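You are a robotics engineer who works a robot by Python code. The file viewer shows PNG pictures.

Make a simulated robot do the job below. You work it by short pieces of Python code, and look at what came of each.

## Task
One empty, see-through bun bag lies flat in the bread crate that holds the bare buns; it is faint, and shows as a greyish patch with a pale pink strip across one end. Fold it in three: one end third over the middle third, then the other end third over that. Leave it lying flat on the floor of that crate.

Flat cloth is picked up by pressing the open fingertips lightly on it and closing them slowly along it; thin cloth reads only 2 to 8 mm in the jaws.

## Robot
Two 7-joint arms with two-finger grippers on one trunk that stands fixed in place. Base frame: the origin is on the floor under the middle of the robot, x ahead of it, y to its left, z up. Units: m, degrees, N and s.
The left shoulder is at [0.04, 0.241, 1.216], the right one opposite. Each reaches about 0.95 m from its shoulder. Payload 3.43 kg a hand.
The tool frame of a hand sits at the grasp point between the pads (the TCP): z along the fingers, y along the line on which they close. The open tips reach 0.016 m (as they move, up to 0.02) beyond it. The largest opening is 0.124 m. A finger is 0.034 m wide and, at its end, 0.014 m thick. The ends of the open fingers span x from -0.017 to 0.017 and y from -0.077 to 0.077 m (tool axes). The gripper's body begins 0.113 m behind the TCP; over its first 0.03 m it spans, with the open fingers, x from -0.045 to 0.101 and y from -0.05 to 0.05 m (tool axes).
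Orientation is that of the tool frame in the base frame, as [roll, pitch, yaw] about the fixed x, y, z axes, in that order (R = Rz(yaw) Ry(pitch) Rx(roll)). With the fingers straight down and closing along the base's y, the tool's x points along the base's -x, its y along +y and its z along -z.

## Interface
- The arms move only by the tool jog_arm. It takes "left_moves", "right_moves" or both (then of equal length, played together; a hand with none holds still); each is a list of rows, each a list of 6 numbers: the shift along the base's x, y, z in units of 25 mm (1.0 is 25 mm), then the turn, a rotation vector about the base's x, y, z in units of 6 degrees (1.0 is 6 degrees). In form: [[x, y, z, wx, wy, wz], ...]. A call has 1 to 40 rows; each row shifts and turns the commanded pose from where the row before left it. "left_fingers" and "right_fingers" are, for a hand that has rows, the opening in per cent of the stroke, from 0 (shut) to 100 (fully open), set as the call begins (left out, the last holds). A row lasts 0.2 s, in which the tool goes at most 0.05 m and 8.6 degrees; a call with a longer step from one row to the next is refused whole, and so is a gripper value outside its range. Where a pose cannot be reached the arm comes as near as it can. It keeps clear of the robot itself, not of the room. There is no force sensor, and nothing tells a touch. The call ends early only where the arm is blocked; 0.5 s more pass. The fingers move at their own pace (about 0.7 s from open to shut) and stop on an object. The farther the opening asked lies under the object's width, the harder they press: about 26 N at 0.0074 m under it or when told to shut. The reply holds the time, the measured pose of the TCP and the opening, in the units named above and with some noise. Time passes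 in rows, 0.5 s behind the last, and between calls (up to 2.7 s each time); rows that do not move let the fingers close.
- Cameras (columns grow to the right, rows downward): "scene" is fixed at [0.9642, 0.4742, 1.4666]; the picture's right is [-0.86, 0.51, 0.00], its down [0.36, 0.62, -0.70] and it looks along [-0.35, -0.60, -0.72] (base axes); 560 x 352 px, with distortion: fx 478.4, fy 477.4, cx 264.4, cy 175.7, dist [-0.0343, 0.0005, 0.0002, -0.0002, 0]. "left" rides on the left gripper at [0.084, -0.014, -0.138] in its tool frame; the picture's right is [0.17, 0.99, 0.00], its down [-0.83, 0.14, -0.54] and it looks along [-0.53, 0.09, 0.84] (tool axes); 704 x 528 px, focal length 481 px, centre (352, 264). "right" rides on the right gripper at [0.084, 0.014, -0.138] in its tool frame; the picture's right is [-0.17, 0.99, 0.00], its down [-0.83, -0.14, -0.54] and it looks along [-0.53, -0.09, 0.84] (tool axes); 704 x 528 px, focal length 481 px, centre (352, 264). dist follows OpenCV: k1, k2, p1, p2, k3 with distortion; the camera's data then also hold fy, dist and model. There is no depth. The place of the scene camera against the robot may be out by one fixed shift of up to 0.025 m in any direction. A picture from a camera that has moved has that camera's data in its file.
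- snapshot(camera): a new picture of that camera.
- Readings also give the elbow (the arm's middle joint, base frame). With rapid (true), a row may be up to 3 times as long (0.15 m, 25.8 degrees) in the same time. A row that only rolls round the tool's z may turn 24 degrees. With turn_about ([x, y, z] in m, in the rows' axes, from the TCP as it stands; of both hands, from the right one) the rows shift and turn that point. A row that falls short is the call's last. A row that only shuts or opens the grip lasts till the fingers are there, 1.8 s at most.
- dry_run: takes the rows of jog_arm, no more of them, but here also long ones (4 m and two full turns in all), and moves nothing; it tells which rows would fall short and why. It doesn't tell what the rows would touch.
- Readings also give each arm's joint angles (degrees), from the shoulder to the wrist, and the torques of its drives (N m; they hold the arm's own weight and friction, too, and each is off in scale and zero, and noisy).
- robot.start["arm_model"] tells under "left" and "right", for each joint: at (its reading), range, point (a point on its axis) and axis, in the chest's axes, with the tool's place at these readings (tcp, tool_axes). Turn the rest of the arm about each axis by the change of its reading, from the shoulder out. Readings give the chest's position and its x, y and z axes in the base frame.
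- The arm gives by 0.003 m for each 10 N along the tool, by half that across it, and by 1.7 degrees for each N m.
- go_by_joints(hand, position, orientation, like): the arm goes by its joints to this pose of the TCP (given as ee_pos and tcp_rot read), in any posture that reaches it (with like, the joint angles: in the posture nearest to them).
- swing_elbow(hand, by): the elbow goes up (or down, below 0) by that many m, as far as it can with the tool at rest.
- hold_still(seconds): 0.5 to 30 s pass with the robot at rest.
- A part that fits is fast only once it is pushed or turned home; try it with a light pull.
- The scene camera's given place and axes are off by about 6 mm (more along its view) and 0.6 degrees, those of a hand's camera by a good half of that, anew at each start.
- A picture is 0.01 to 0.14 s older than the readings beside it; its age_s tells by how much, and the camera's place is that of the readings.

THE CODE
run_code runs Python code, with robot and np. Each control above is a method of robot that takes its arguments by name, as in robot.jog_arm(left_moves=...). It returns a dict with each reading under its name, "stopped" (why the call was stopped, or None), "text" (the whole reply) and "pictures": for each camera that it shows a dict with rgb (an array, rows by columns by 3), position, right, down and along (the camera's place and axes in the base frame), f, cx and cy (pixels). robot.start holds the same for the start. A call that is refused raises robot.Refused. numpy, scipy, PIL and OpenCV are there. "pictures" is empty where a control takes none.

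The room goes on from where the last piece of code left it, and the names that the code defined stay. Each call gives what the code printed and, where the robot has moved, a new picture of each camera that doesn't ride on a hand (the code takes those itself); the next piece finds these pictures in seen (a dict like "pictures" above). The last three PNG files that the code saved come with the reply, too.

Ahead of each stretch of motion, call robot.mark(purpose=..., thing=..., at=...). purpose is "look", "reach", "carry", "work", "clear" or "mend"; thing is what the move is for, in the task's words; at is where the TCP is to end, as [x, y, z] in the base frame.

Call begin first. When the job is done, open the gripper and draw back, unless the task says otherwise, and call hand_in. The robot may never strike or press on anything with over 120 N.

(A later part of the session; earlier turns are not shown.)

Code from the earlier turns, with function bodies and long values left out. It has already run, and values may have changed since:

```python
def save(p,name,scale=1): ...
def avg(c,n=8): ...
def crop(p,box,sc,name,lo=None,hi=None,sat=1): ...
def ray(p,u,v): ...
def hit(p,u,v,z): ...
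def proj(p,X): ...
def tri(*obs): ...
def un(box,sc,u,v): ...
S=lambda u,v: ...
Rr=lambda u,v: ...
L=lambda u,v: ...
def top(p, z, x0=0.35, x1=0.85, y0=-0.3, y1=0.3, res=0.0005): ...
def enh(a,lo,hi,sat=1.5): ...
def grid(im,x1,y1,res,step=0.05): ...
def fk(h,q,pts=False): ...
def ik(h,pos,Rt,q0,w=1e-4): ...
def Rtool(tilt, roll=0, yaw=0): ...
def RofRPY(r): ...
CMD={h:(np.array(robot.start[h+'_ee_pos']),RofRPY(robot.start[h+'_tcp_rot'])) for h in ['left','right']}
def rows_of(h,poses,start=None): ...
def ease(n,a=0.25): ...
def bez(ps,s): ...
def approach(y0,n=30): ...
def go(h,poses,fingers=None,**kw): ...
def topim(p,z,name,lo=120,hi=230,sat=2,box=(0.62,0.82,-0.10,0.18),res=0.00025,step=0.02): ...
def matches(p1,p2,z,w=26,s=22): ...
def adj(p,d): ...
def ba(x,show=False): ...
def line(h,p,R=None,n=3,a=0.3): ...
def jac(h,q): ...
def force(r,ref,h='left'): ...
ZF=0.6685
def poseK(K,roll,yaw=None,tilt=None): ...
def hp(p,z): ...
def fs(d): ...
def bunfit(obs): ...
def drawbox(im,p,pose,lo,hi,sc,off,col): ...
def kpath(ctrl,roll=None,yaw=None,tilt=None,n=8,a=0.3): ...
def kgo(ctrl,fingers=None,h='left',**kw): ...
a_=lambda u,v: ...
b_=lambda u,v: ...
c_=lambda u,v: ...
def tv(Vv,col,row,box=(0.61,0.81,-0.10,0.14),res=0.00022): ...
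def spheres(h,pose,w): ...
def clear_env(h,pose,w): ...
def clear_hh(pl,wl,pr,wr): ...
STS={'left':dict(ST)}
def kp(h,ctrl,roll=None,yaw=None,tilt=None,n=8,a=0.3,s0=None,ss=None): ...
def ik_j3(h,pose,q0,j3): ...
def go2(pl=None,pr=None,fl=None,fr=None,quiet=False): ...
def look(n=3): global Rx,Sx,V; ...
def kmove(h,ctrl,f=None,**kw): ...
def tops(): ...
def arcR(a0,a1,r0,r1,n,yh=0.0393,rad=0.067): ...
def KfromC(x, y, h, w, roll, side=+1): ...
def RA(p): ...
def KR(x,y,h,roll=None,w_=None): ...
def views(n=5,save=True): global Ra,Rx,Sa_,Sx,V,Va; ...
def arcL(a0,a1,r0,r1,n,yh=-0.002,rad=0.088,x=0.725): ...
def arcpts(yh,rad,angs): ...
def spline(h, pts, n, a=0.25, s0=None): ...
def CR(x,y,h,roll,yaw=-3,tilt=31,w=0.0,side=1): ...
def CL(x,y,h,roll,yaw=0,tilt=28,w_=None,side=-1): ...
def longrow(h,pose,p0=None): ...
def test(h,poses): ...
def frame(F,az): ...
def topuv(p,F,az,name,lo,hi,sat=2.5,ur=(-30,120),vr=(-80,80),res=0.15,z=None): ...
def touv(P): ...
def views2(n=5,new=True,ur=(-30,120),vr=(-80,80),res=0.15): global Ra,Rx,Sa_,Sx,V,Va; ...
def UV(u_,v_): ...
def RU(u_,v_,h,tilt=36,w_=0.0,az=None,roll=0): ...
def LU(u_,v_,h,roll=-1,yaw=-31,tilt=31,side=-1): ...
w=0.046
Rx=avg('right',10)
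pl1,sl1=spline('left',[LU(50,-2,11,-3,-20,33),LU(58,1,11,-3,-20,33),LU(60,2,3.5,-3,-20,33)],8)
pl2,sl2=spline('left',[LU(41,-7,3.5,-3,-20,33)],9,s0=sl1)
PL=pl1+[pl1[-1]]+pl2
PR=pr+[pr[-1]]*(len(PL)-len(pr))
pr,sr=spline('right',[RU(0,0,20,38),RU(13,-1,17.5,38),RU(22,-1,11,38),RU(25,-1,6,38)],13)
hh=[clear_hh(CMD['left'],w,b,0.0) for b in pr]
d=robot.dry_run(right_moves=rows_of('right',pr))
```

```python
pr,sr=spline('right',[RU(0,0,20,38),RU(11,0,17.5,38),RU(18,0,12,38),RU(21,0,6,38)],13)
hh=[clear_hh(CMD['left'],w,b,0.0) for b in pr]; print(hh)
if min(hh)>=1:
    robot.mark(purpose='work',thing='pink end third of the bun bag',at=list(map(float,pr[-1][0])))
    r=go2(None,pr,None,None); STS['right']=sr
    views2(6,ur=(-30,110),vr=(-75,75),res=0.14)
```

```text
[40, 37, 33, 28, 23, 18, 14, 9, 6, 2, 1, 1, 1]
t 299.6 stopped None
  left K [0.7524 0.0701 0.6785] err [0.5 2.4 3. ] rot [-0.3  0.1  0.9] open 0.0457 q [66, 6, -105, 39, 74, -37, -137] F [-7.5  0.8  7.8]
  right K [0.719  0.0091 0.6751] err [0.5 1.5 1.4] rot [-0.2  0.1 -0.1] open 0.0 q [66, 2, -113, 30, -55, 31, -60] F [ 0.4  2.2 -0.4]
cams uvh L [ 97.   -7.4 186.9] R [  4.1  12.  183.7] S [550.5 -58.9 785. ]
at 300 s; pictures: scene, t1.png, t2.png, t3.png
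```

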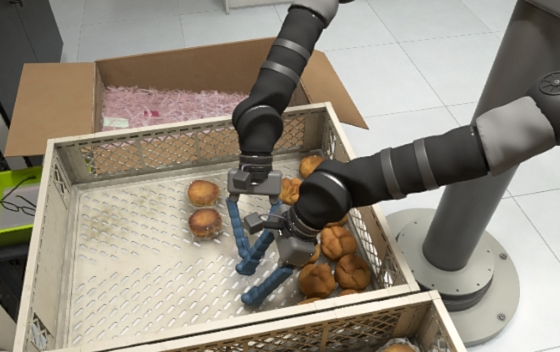

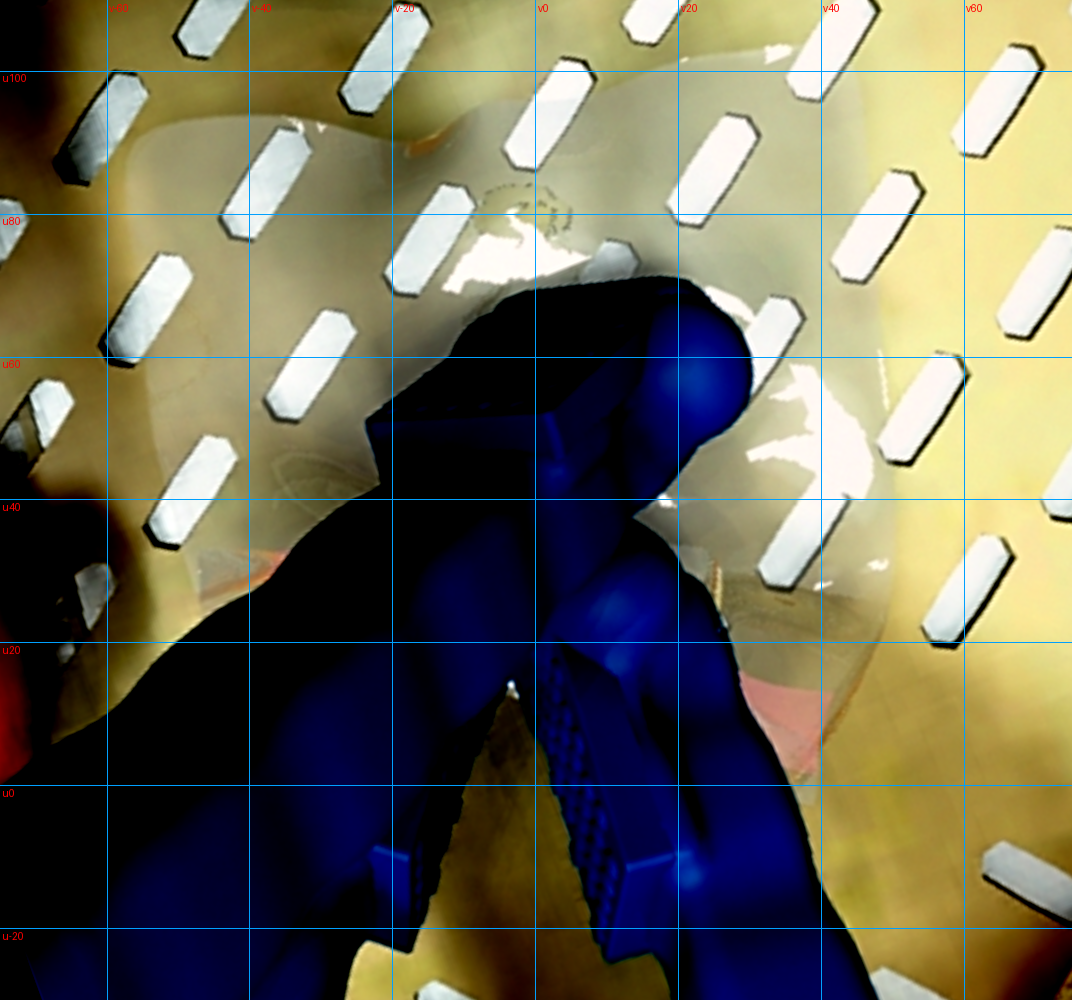

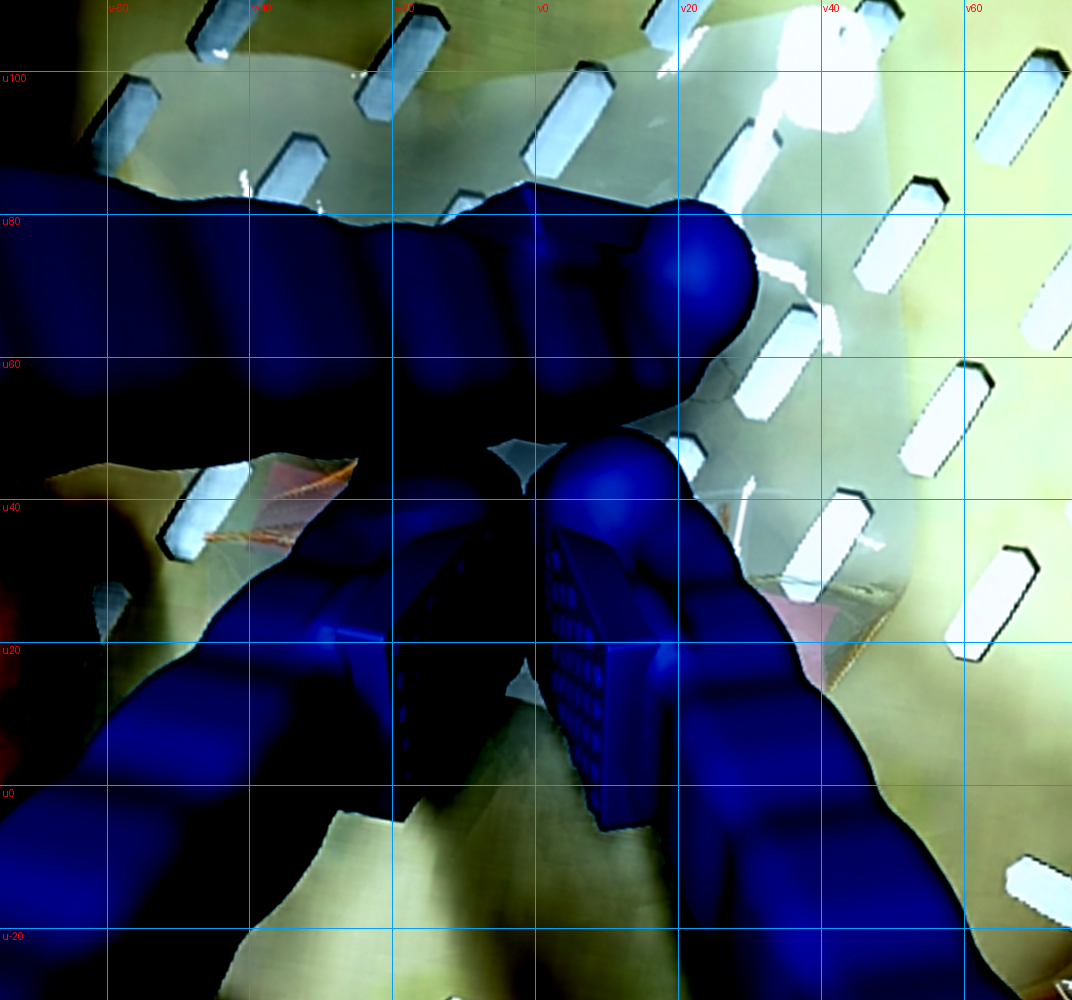

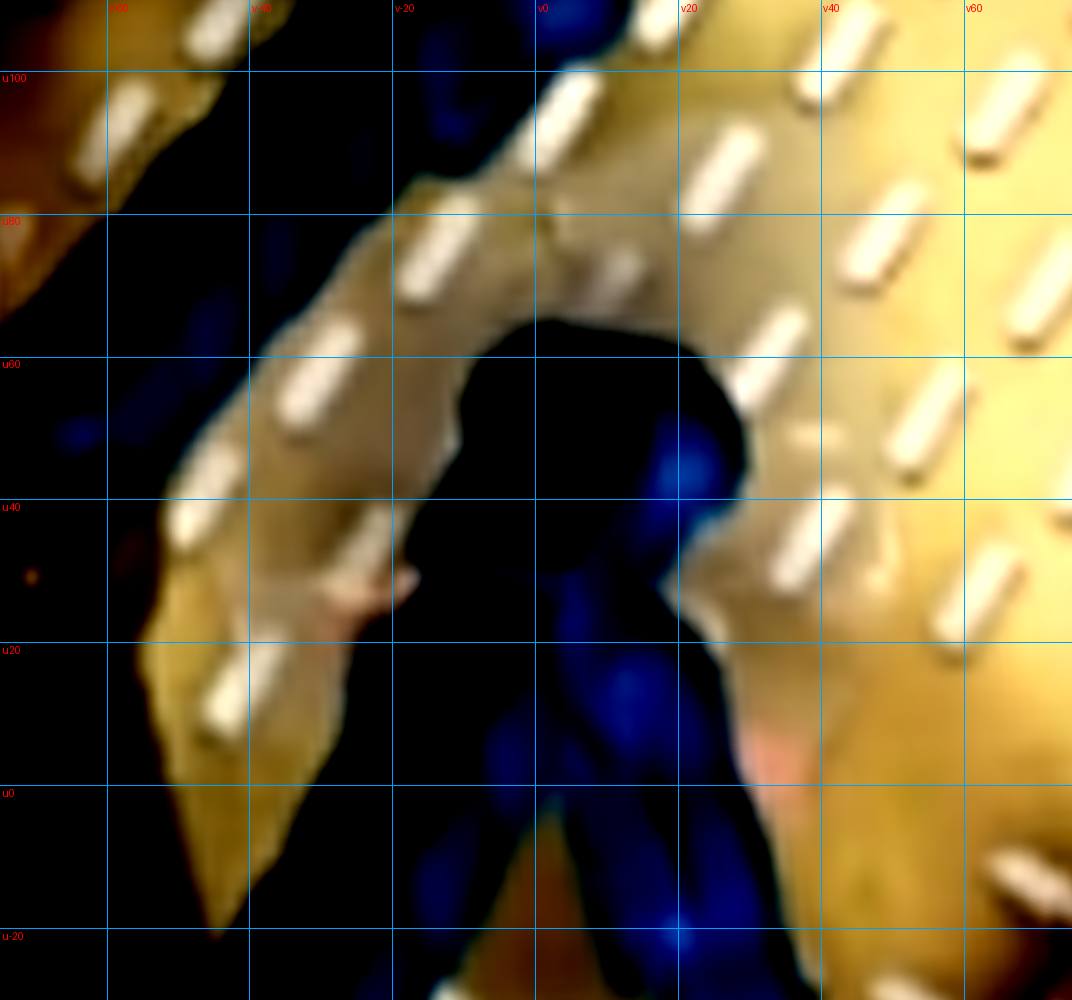

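```python
pl,sl=spline('left',[LU(63,2,16,-2,-20,33),LU(74,0,38,2,-19,33),LU(88,-3,48,5,-18,33)],9)
print([clear_hh(a,w,CMD['right'],0.0) for a in pl],np.min([clear_env('left',p,w) for p in pl],axis=0))
robot.mark(purpose='clear',thing='middle third of the bun bag',at=list(map(float,pl[-1][0])))
r=go2(pl,None,None,None,True); STS['left']=sl
pr,sr=spline('right',[RU(23,2,7.0,38,0.044)],3)
robot.mark(purpose='work',thing='pink end third of the bun bag',at=list(map(float,pr[-1][0])))
r=go2(None,pr,None,36,True); STS['right']=sr
views2(6,ur=(-30,110),vr=(-75,75),res=0.14)
```

```text
[2, 5, 10, 17, 24, 31, 38, 43, 45] [48.  22.   1.1]
t 301.8 stopped None
  left K [0.7628 0.0967 0.7197] err [1.  2.4 3.8] rot [-0.1  0.5  0.9] open 0.0457 q [69, 14, -99, 45, 86, -39, -146] F [-4.8 -0.4  1.6]
t 302.6 stopped None
  right K [0.7209 0.0068 0.6775] err [-0.4 -1.3 -0. ] rot [-0.3 -0.  -0.2] open 0.044 q [66, 2, -113, 29, -55, 32, -60] F [ 1.4  3.  -1.9]
cams uvh L [147.6 -19.1 223.6] R [  5.1  14.4 185.2] S [550.5 -58.9 785. ]
at 303 s; pictures: scene, t1.png, t2.png, t3.png
```

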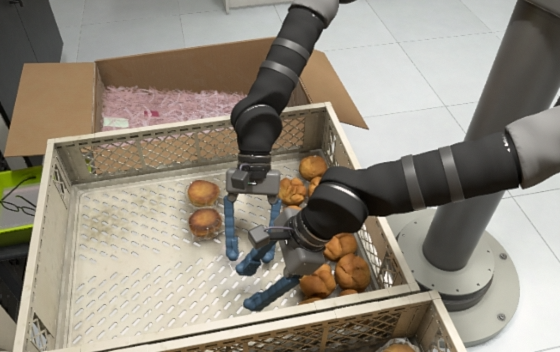

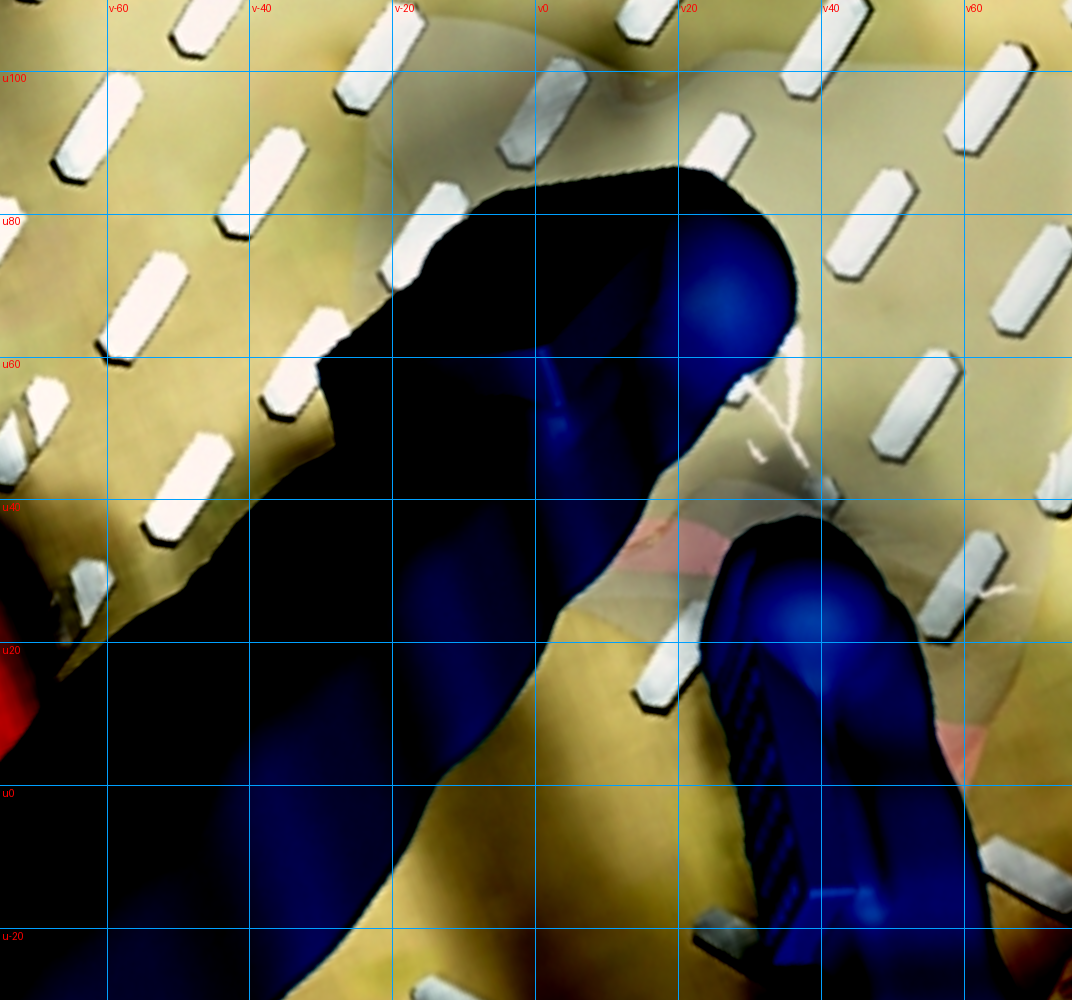

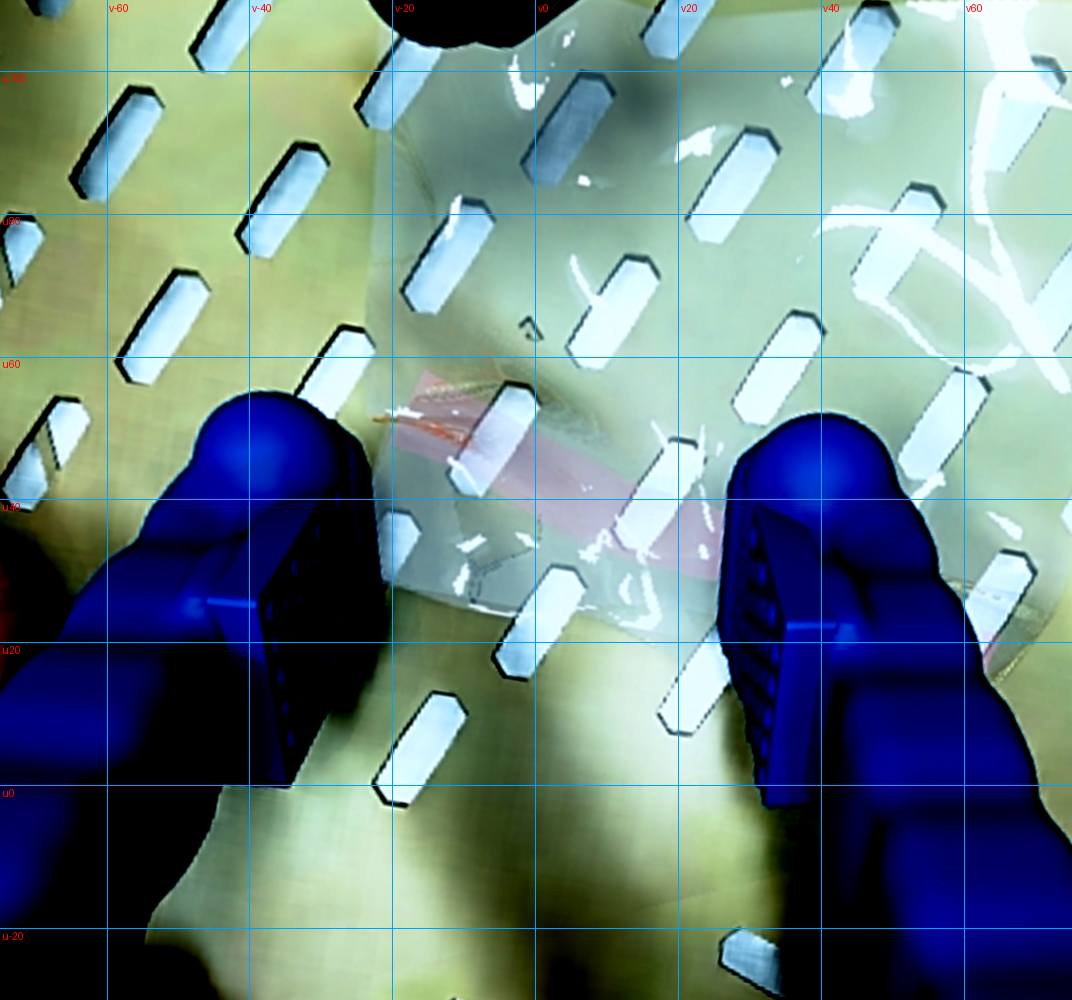

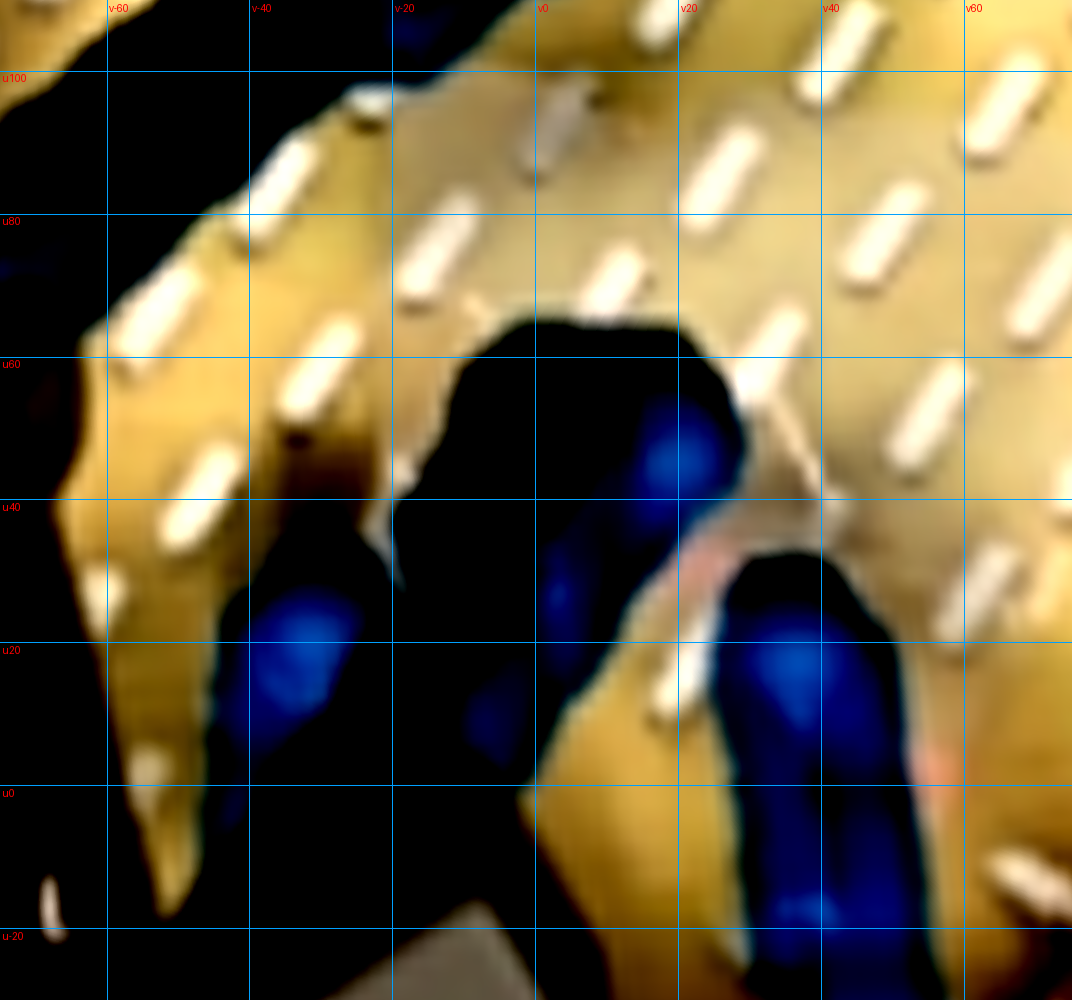

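```python
pr1,sr1=spline('right',[RU(23,2,6.0,38,0.044,roll=-1.5)],2)
pr2,sr2=spline('right',[RU(16,-22,6.0,38,0.044,roll=-1.5)],8,s0=sr1)
pr3,sr3=spline('right',[RU(8,-23,14,38,0.044,roll=-0.5),RU(-18,-18,20,38,0.044),RU(-30,6,18,38,0.044)],10,s0=sr2)
PR=pr1+pr2+pr3
print(np.min([clear_env('right',p,0.044) for p in PR],axis=0))
d=robot.dry_run(right_moves=rows_of('right',PR)); print(d['text'])
if 'every row' in d['text'] and np.min([clear_env('right',p,0.044) for p in PR],axis=0)[0]>4:
    robot.mark(purpose='mend',thing='bun bag',at=list(map(float,PR[-1][0])))
    r=go2(None,PR,None,None,True); STS['right']=sr3
    views2(6,ur=(-30,110),vr=(-75,75),res=0.14)
```

```text
[ -2.  107.    0.9]
every row is in reach
at 303 s; pictures: scene
```

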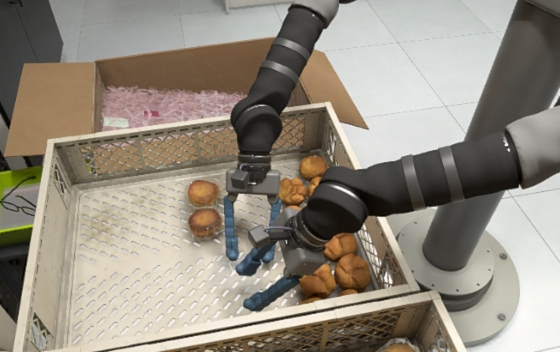

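```python
pr2,sr2=spline('right',[RU(19,-17,6.0,38,0.044,roll=-1.5)],7,s0=sr1)
pr3,sr3=spline('right',[RU(12,-17,14,38,0.044,roll=-0.5),RU(-12,-10,22,38,0.044),RU(-26,3,20,38,0.044),RU(-29,10,18,38,0.044)],11,s0=sr2)
PR=pr1+pr2+pr3
cs=[clear_env('right',p,0.044)[0] for p in PR]; print(cs)
d=robot.dry_run(right_moves=rows_of('right',PR)); print(d['text'])
if 'every row' in d['text'] and min(cs)>4:
    robot.mark(purpose='mend',thing='bun bag',at=list(map(float,PR[-1][0])))
    r=go2(None,PR,None,None,True); STS['right']=sr3
    views2(6,ur=(-30,110),vr=(-75,75),res=0.14)
```

```text
[22, 22, 21, 18, 14, 11, 7, 4, 3, 3, 3, 5, 8, 13, 15, 14, 15, 17, 14, 12]
every row is in reach
at 303 s; pictures: scene
```

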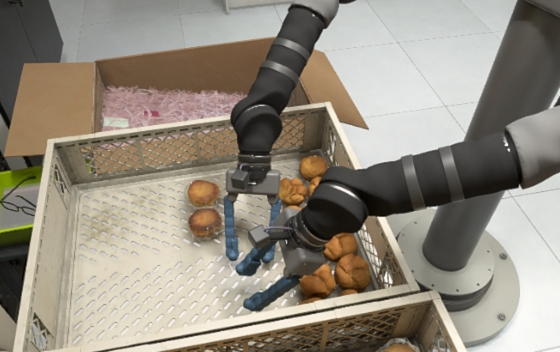

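```python
pr2,sr2=spline('right',[RU(19,-14,6.0,38,0.044,roll=-1.5)],7,s0=sr1)
pr3,sr3=spline('right',[RU(12,-14,14,38,0.044,roll=-0.5),RU(-12,-8,22,38,0.044),RU(-24,3,21,38,0.044),RU(-27,11,19,38,0.044)],11,s0=sr2)
PR=pr1+pr2+pr3
cs=[clear_env('right',p,0.044)[0] for p in PR]; print(cs)
if min(cs)>4:
    robot.mark(purpose='mend',thing='bun bag',at=list(map(float,PR[-1][0])))
    r=go2(None,PR,None,None,True); STS['right']=sr3
    views2(6,ur=(-30,110),vr=(-75,75),res=0.14)
```

```text
[22, 22, 21, 19, 16, 12, 9, 7, 6, 6, 6, 7, 10, 14, 16, 16, 17, 18, 14, 12]
t 307.3 stopped None
  right K [ 0.7026 -0.0386  0.6894] err [ 0.9  0.1 -0.1] rot [-0.1 -0.1 -0.3] open 0.044 q [72, 14, -118, 49, -57, 24, -50] F [-1.   2.8 -1.1]
cams uvh L [147.7 -19.1 223.5] R [-44.8  22.6 196.9] S [550.5 -58.9 785. ]
at 307 s; pictures: scene, t1.png, t2.png, t3.png
```

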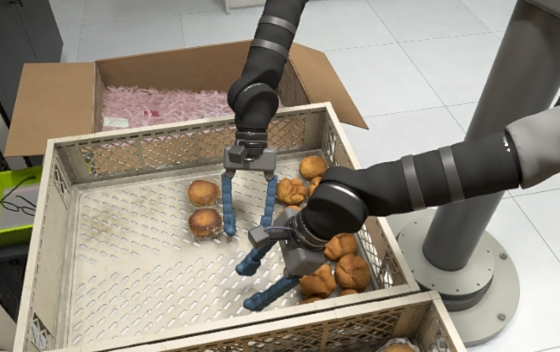

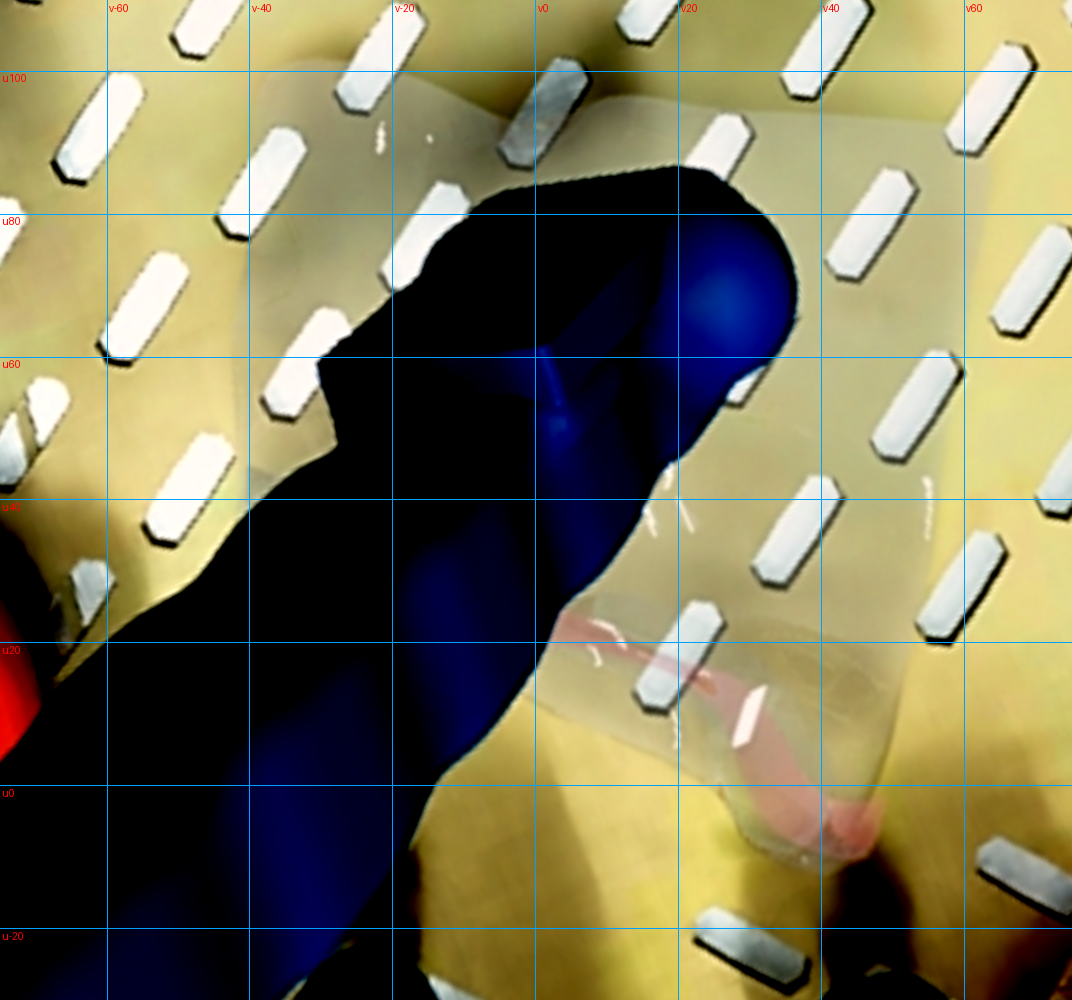

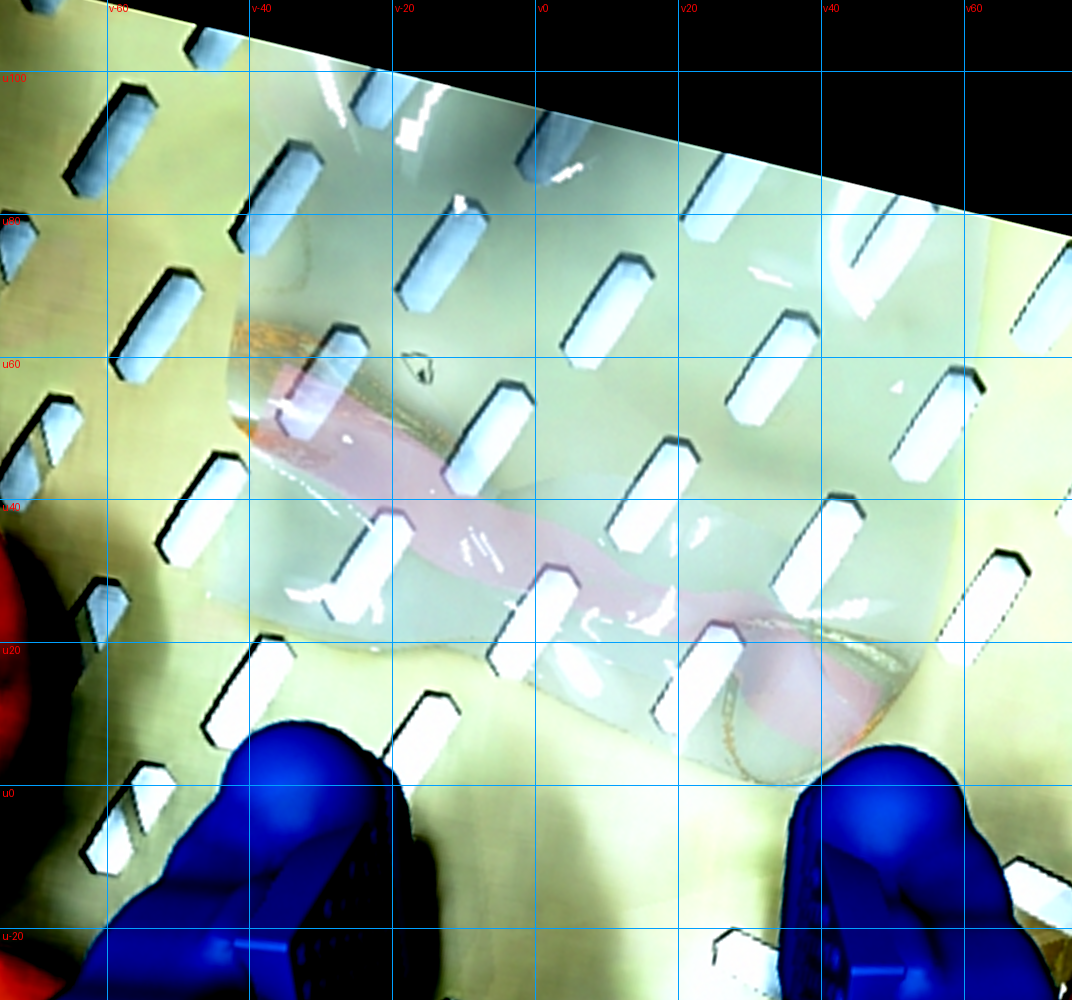

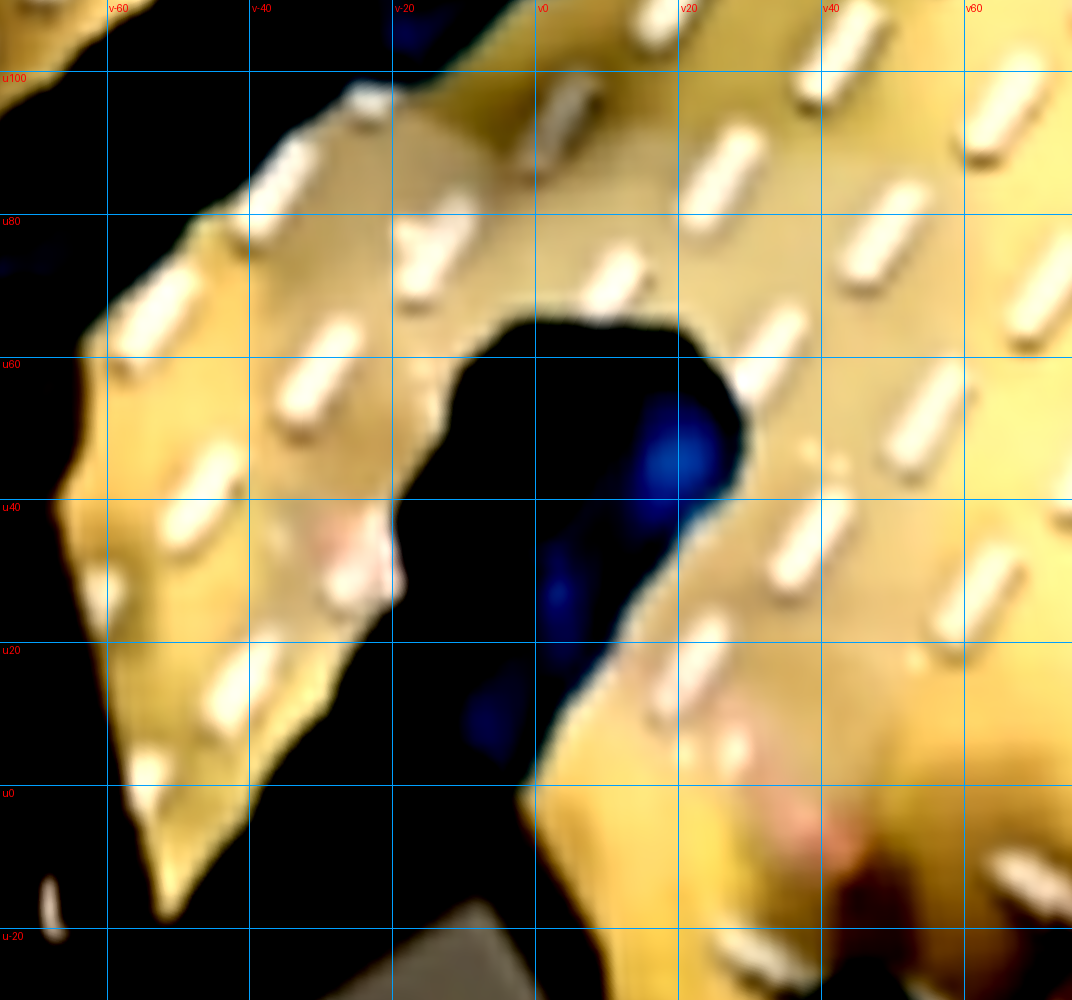

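```python
pl,sl=spline('left',[LU(70,14,30,-1,-20,34),LU(60,20,12,-3,-20,35),LU(59,21,3.5,-3,-20,35)],10)
for tilt,az,vv,u0 in [(38,55,36,-24),(32,55,36,-24),(32,45,36,-24),(30,40,37,-22)]:
    pr,sr=spline('right',[RU(u0-2,vv-10,19,tilt,0,az),RU(u0,vv,15,tilt,0,az)],10)
    pr2,sr2=spline('right',[RU(-5,vv+1,15,tilt+2,0,az),RU(8,vv+2,13,tilt+4,0,az),RU(17,vv+3,6,tilt+4,0,az)],11,s0=sr)
    d=robot.dry_run(left_moves=rows_of('left',pl+[pl[-1]]*11),right_moves=rows_of('right',pr+pr2))
    print(tilt,az,[clear_env('right',p,0.0)[0] for p in pr+pr2],min(clear_hh(pl[-1],w,b,0.0) for b in pr2),clear_env('left',pl[-1],w),d['text'][:100])
```

```text
38 55 [32, 30, 27, 23, 20, 17, 14, 10, 8, 8, 8, 8, 9, 10, 12, 13, 14, 15, 15, 14, 14] 8 (58, 68, np.float64(-0.8)) right hand would fall short: row 19, 21 (row 19: the arm is stretched; short by 0.004 m and 0.0 degr
32 55 [32, 30, 27, 24, 21, 18, 15, 11, 9, 9, 9, 9, 10, 12, 14, 16, 17, 18, 18, 18, 18] 6 (58, 68, np.float64(-0.8)) right hand would fall short: row 17, 18, 19 (row 17: the arm is stretched; short by 0.005 m and 1.0 
32 45 [32, 31, 28, 25, 22, 19, 16, 12, 10, 9, 9, 10, 11, 13, 14, 16, 18, 19, 19, 19, 19] 6 (58, 68, np.float64(-0.8)) every row is in reach
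30 40 [32, 31, 29, 26, 23, 20, 16, 12, 10, 9, 9, 10, 11, 13, 15, 16, 18, 20, 20, 20, 20] 6 (58, 68, np.float64(-0.8)) every row is in reach
at 307 s; pictures: scene
```

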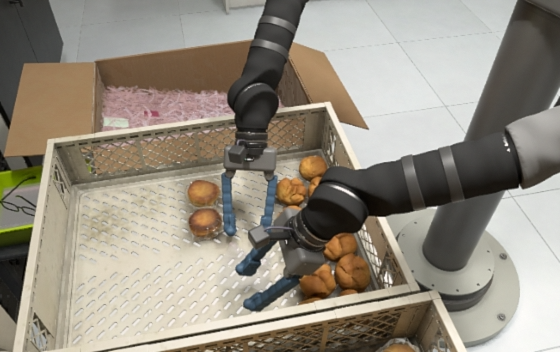

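```python
tilt,az,vv=32,43,37
pr,sr=spline('right',[RU(-30,24,20,34,0,49),RU(-27,vv-2,16,tilt,0,az)],10)
pr2,sr2=spline('right',[RU(-6,vv+1,15,tilt+2,0,az),RU(8,vv+2,13,tilt+4,0,az),RU(17,vv+3,5.5,tilt+4,0,az)],12,s0=sr)
PL=pl+[pl[-1]]*12; PR=pr+pr2
d=robot.dry_run(left_moves=rows_of('left',PL),right_moves=rows_of('right',PR)); cs=[clear_env('right',p,0.0)[0] for p in PR]; hh=[clear_hh(a,w,b,0.0) for a,b in zip(PL,PR)]
print(min(cs),min(hh),d['text'])
if 'every row' in d['text'] and min(cs)>4 and min(hh)>2:
    robot.mark(purpose='work',thing='far corner of the pink end third',at=list(map(float,PR[-1][0])))
    r=go2(PL,PR,None,0); STS['right']=sr2; STS['left']=sl
    views2(6,ur=(-30,110),vr=(-75,75),res=0.14)
```

```text
9 6 every row is in reach
t 312.0 stopped None
  left K [0.7677 0.0601 0.68  ] err [0.5 3.6 4.4] rot [-0.6  0.2  1.1] open 0.0451 q [65, 2, -102, 31, 76, -34, -144] F [-7.   0.7  7.3]
  right K [ 0.7515 -0.0172  0.6744] err [1.6 0.4 1.2] rot [0.1 0.2 0. ] open 0.0 q [64, -5, -115, 12, -53, 35, -55] F [ 2.9  3.  -2.5]
cams uvh L [ 95.1   4.8 185.6] R [  2.4  51.  182.4] S [550.5 -58.9 785. ]
at 312 s; pictures: scene, t1.png, t2.png, t3.png
```

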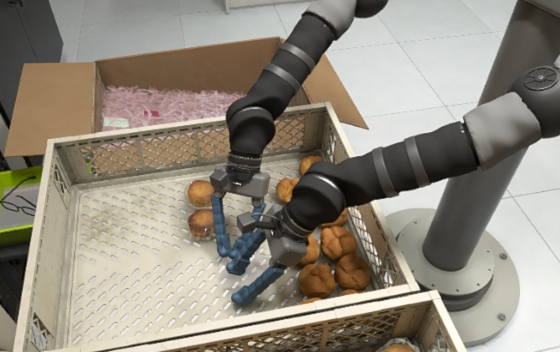

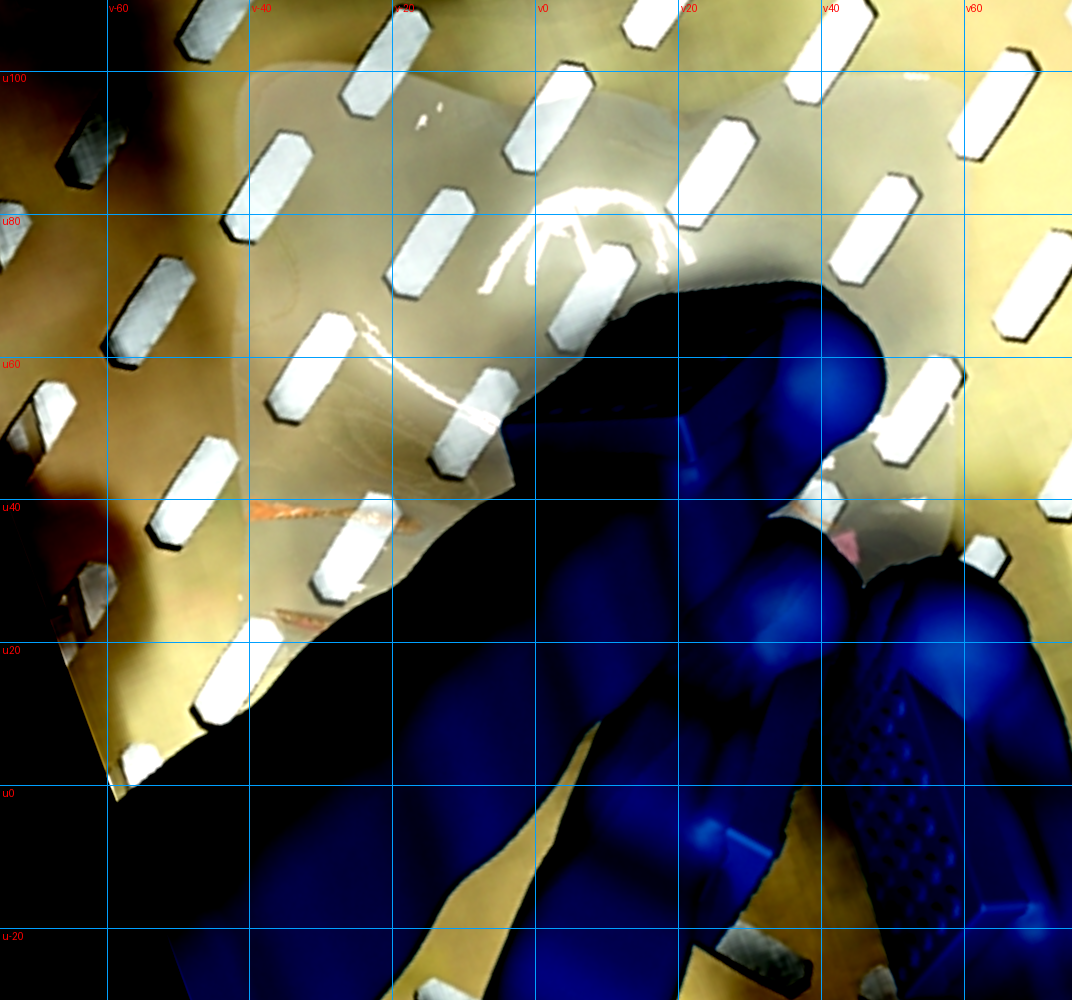

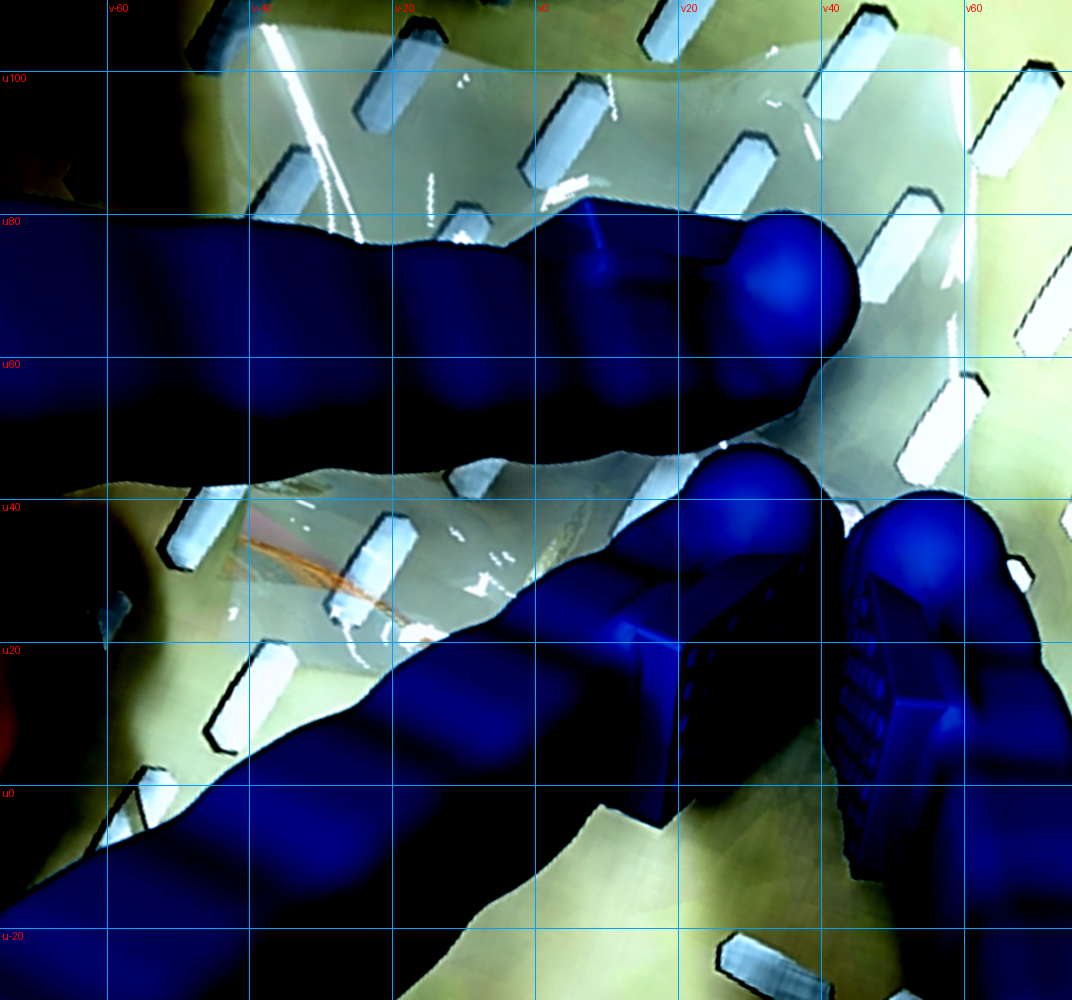

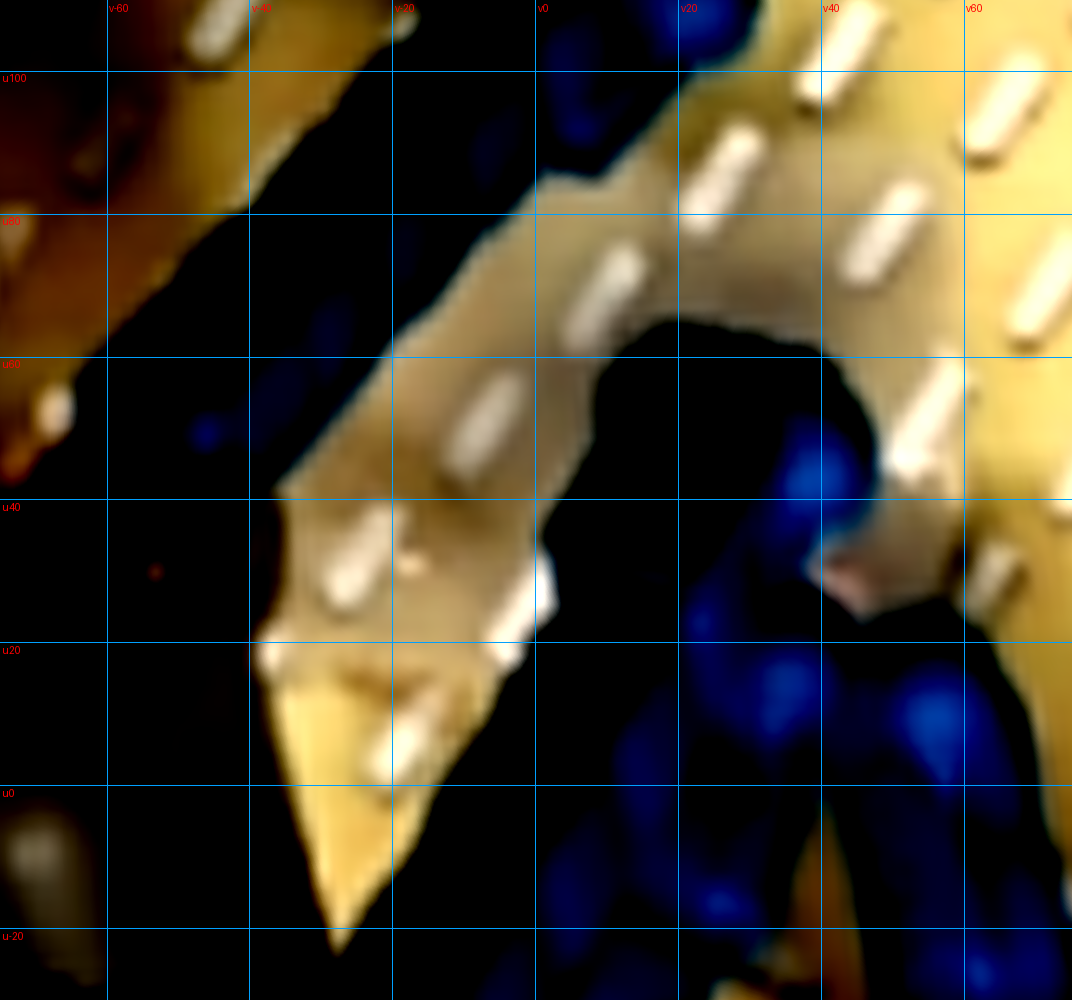

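```python
def RP(x,y,h,az,tilt,w_,roll=0):
    ext=0.002*min(1,w_/0.04)-0.0008*(1-min(1,w_/0.04)); return (x,y,ZF+h/1000+ext,roll,az,tilt)
print(UV(31,8),UV(55,10))
wr=0.040
c=UV(31,8)
prA,srA=spline('right',[RU(10,32,20,37,wr,46),RU(12,12,27,40,wr,52),RU(26,8,18,41,wr,55),RU(31,8,5.5,41,wr,55)],14)
for endp in [RP(0.728,0.000,5.5,-25,41,wr),RP(0.728,0.000,5.5,-35,42,wr),RP(0.722,-0.005,5.5,-35,43,wr)]:
    prB,srB=spline('right',[endp],20,s0=srA)
    d=robot.dry_run(right_moves=rows_of('right',prA+prB)); print(endp,np.min([clear_env('right',p,wr) for p in prA+prB],axis=0),d['text'][:200])
```

```text
[0.730697   0.01160869] [0.74544568 0.0306475 ]
(0.728, 0.0, 0.6759999999999999, 0, -25, 41) [ 7.  26.  -0.4] right hand would fall short: row 30, 31 (row 30: the arm would meet the other arm; short by 0.001 m and 5.0 degrees; no clear posture reaches the last pose from here)
(0.728, 0.0, 0.6759999999999999, 0, -35, 42) [ 7.  22.  -0.4] right hand would fall short: row 28, 29, 30, 31, 32 (row 28: the arm would meet the other arm; short by 0.001 m and 4.0 degrees; no clear posture reaches the last pose from here)
(0.722, -0.005, 0.6759999999999999, 0, -35, 43) [ 7.  16.  -0.4] right hand would fall short: row 29, 30, 31, 32 (row 29: the arm would meet the other arm; short by 0.001 m and 6.0 degrees; no clear posture reaches the last pose from here)
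at 312 s; pictures: scene
```

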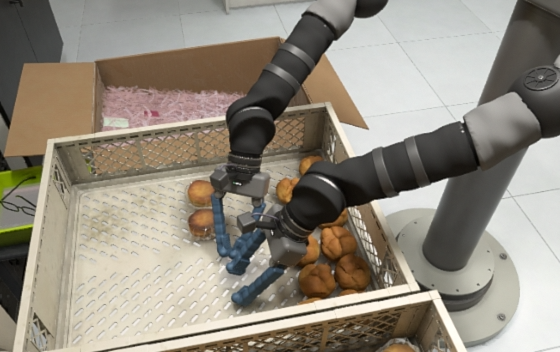

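```python
pl,sl=spline('left',[LU(62,20,22,-2,-20,35),(0.765,0.085,0.76,4,-16,34),(0.755,0.135,0.85,14,-12,36)],14)
print(np.min([clear_env('left',p,w) for p in pl],axis=0))
prA,srA=spline('right',[RU(8,34,17,37,wr,46),RU(6,14,27,40,wr,52),RU(22,8,20,41,wr,55),RU(31,8,5.5,41,wr,55)],15)
PRA=[CMD['right']]*3+prA; PLA=pl+[pl[-1]]*4
print([clear_hh(a,w,b,wr) for a,b in zip(PLA,PRA)],[clear_env('right',p,wr)[0] for p in prA])
for endp in [RP(0.728,0.000,5.5,-28,41,wr),RP(0.728,0.000,5.5,-35,42,wr),RP(0.722,-0.005,5.5,-38,43,wr)]:
    prB,srB=spline('right',[endp],20,s0=srA)
    d=robot.dry_run(right_moves=rows_of('right',PRA+prB),left_moves=rows_of('left',PLA+[pl[-1]]*20)); print(endp,np.min([clear_env('right',p,wr) for p in prB],axis=0),clear_hh(pl[-1],w,prB[-1],wr),d['text'][:200])
```

```text
[60.  11.   2.3]
[-1, 3, 12, 26, 41, 56, 71, 82, 90, 98, 104, 105, 102, 99, 95, 94, 93, 93] [7, 7, 8, 10, 13, 17, 23, 28, 32, 33, 31, 30, 30, 30, 29]
(0.728, 0.0, 0.6759999999999999, 0, -28, 41) [27.  26.   1.2] 76 right hand would fall short: row 35 (row 35: the arm is stretched; short by 0.0 m and 3.0 degrees; no clear posture reaches the last pose from here)
(0.728, 0.0, 0.6759999999999999, 0, -35, 42) [27.  22.   1.2] 62 right hand would fall short: row 34, 35 (row 34: the arm is stretched; short by 0.001 m and 5.0 degrees; no clear posture reaches the last pose from here)
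(0.722, -0.005, 0.6759999999999999, 0, -38, 43) [25.  16.   1.1] 63 right hand would fall short: row 34, 35, 36 (row 34: the arm is stretched; short by 0.001 m and 6.0 degrees; no clear posture reaches the last pose from here)
at 312 s; pictures: scene
```

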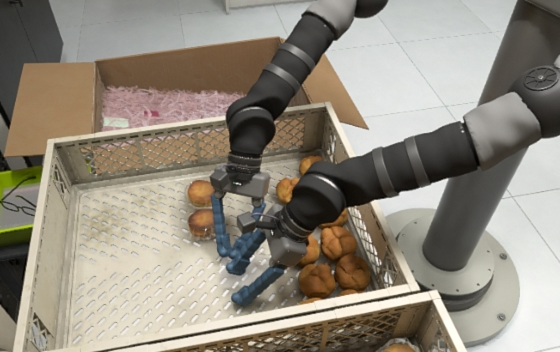

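```python
prA,srA=spline('right',[RU(12,37,16,37,0,45),RU(8,24,27,39,0,49),RU(10,12,29,40,0,52)],10)
PRA=[CMD['right']]*2+prA
print([clear_hh(a,w,b,0.0) for a,b in zip(pl,PRA+[prA[-1]]*2)])
robot.mark(purpose='clear',thing='bun bag',at=list(map(float,pl[-1][0])))
r=go2(pl,PRA,None,None); STS['left']=sl; STS['right']=srA
views2(6,ur=(-30,110),vr=(-75,75),res=0.14)
```

```text
[7, 12, 19, 32, 45, 58, 72, 82, 89, 94, 100, 104, 108, 110]
t 315.1 stopped None
  left K [0.7558 0.1369 0.8535] err [0.9 1.9 3.5] rot [-0.   0.4  0.6] open 0.0454 q [80, 31, -98, 70, 86, -44, -128] F [-3.2 -0.9 -2.1]
  right K [ 0.7243 -0.0069  0.6981] err [1.7 1.3 1.4] rot [-0.3  0.1 -0.4] open 0.0 q [71, 8, -116, 42, -57, 23, -47] F [-1.1  3.  -0.9]
cams uvh L [198.2 -68.6 352.1] R [-14.2  22.5 205. ] S [550.5 -58.9 785. ]
at 315 s; pictures: scene, t1.png, t2.png, t3.png
```

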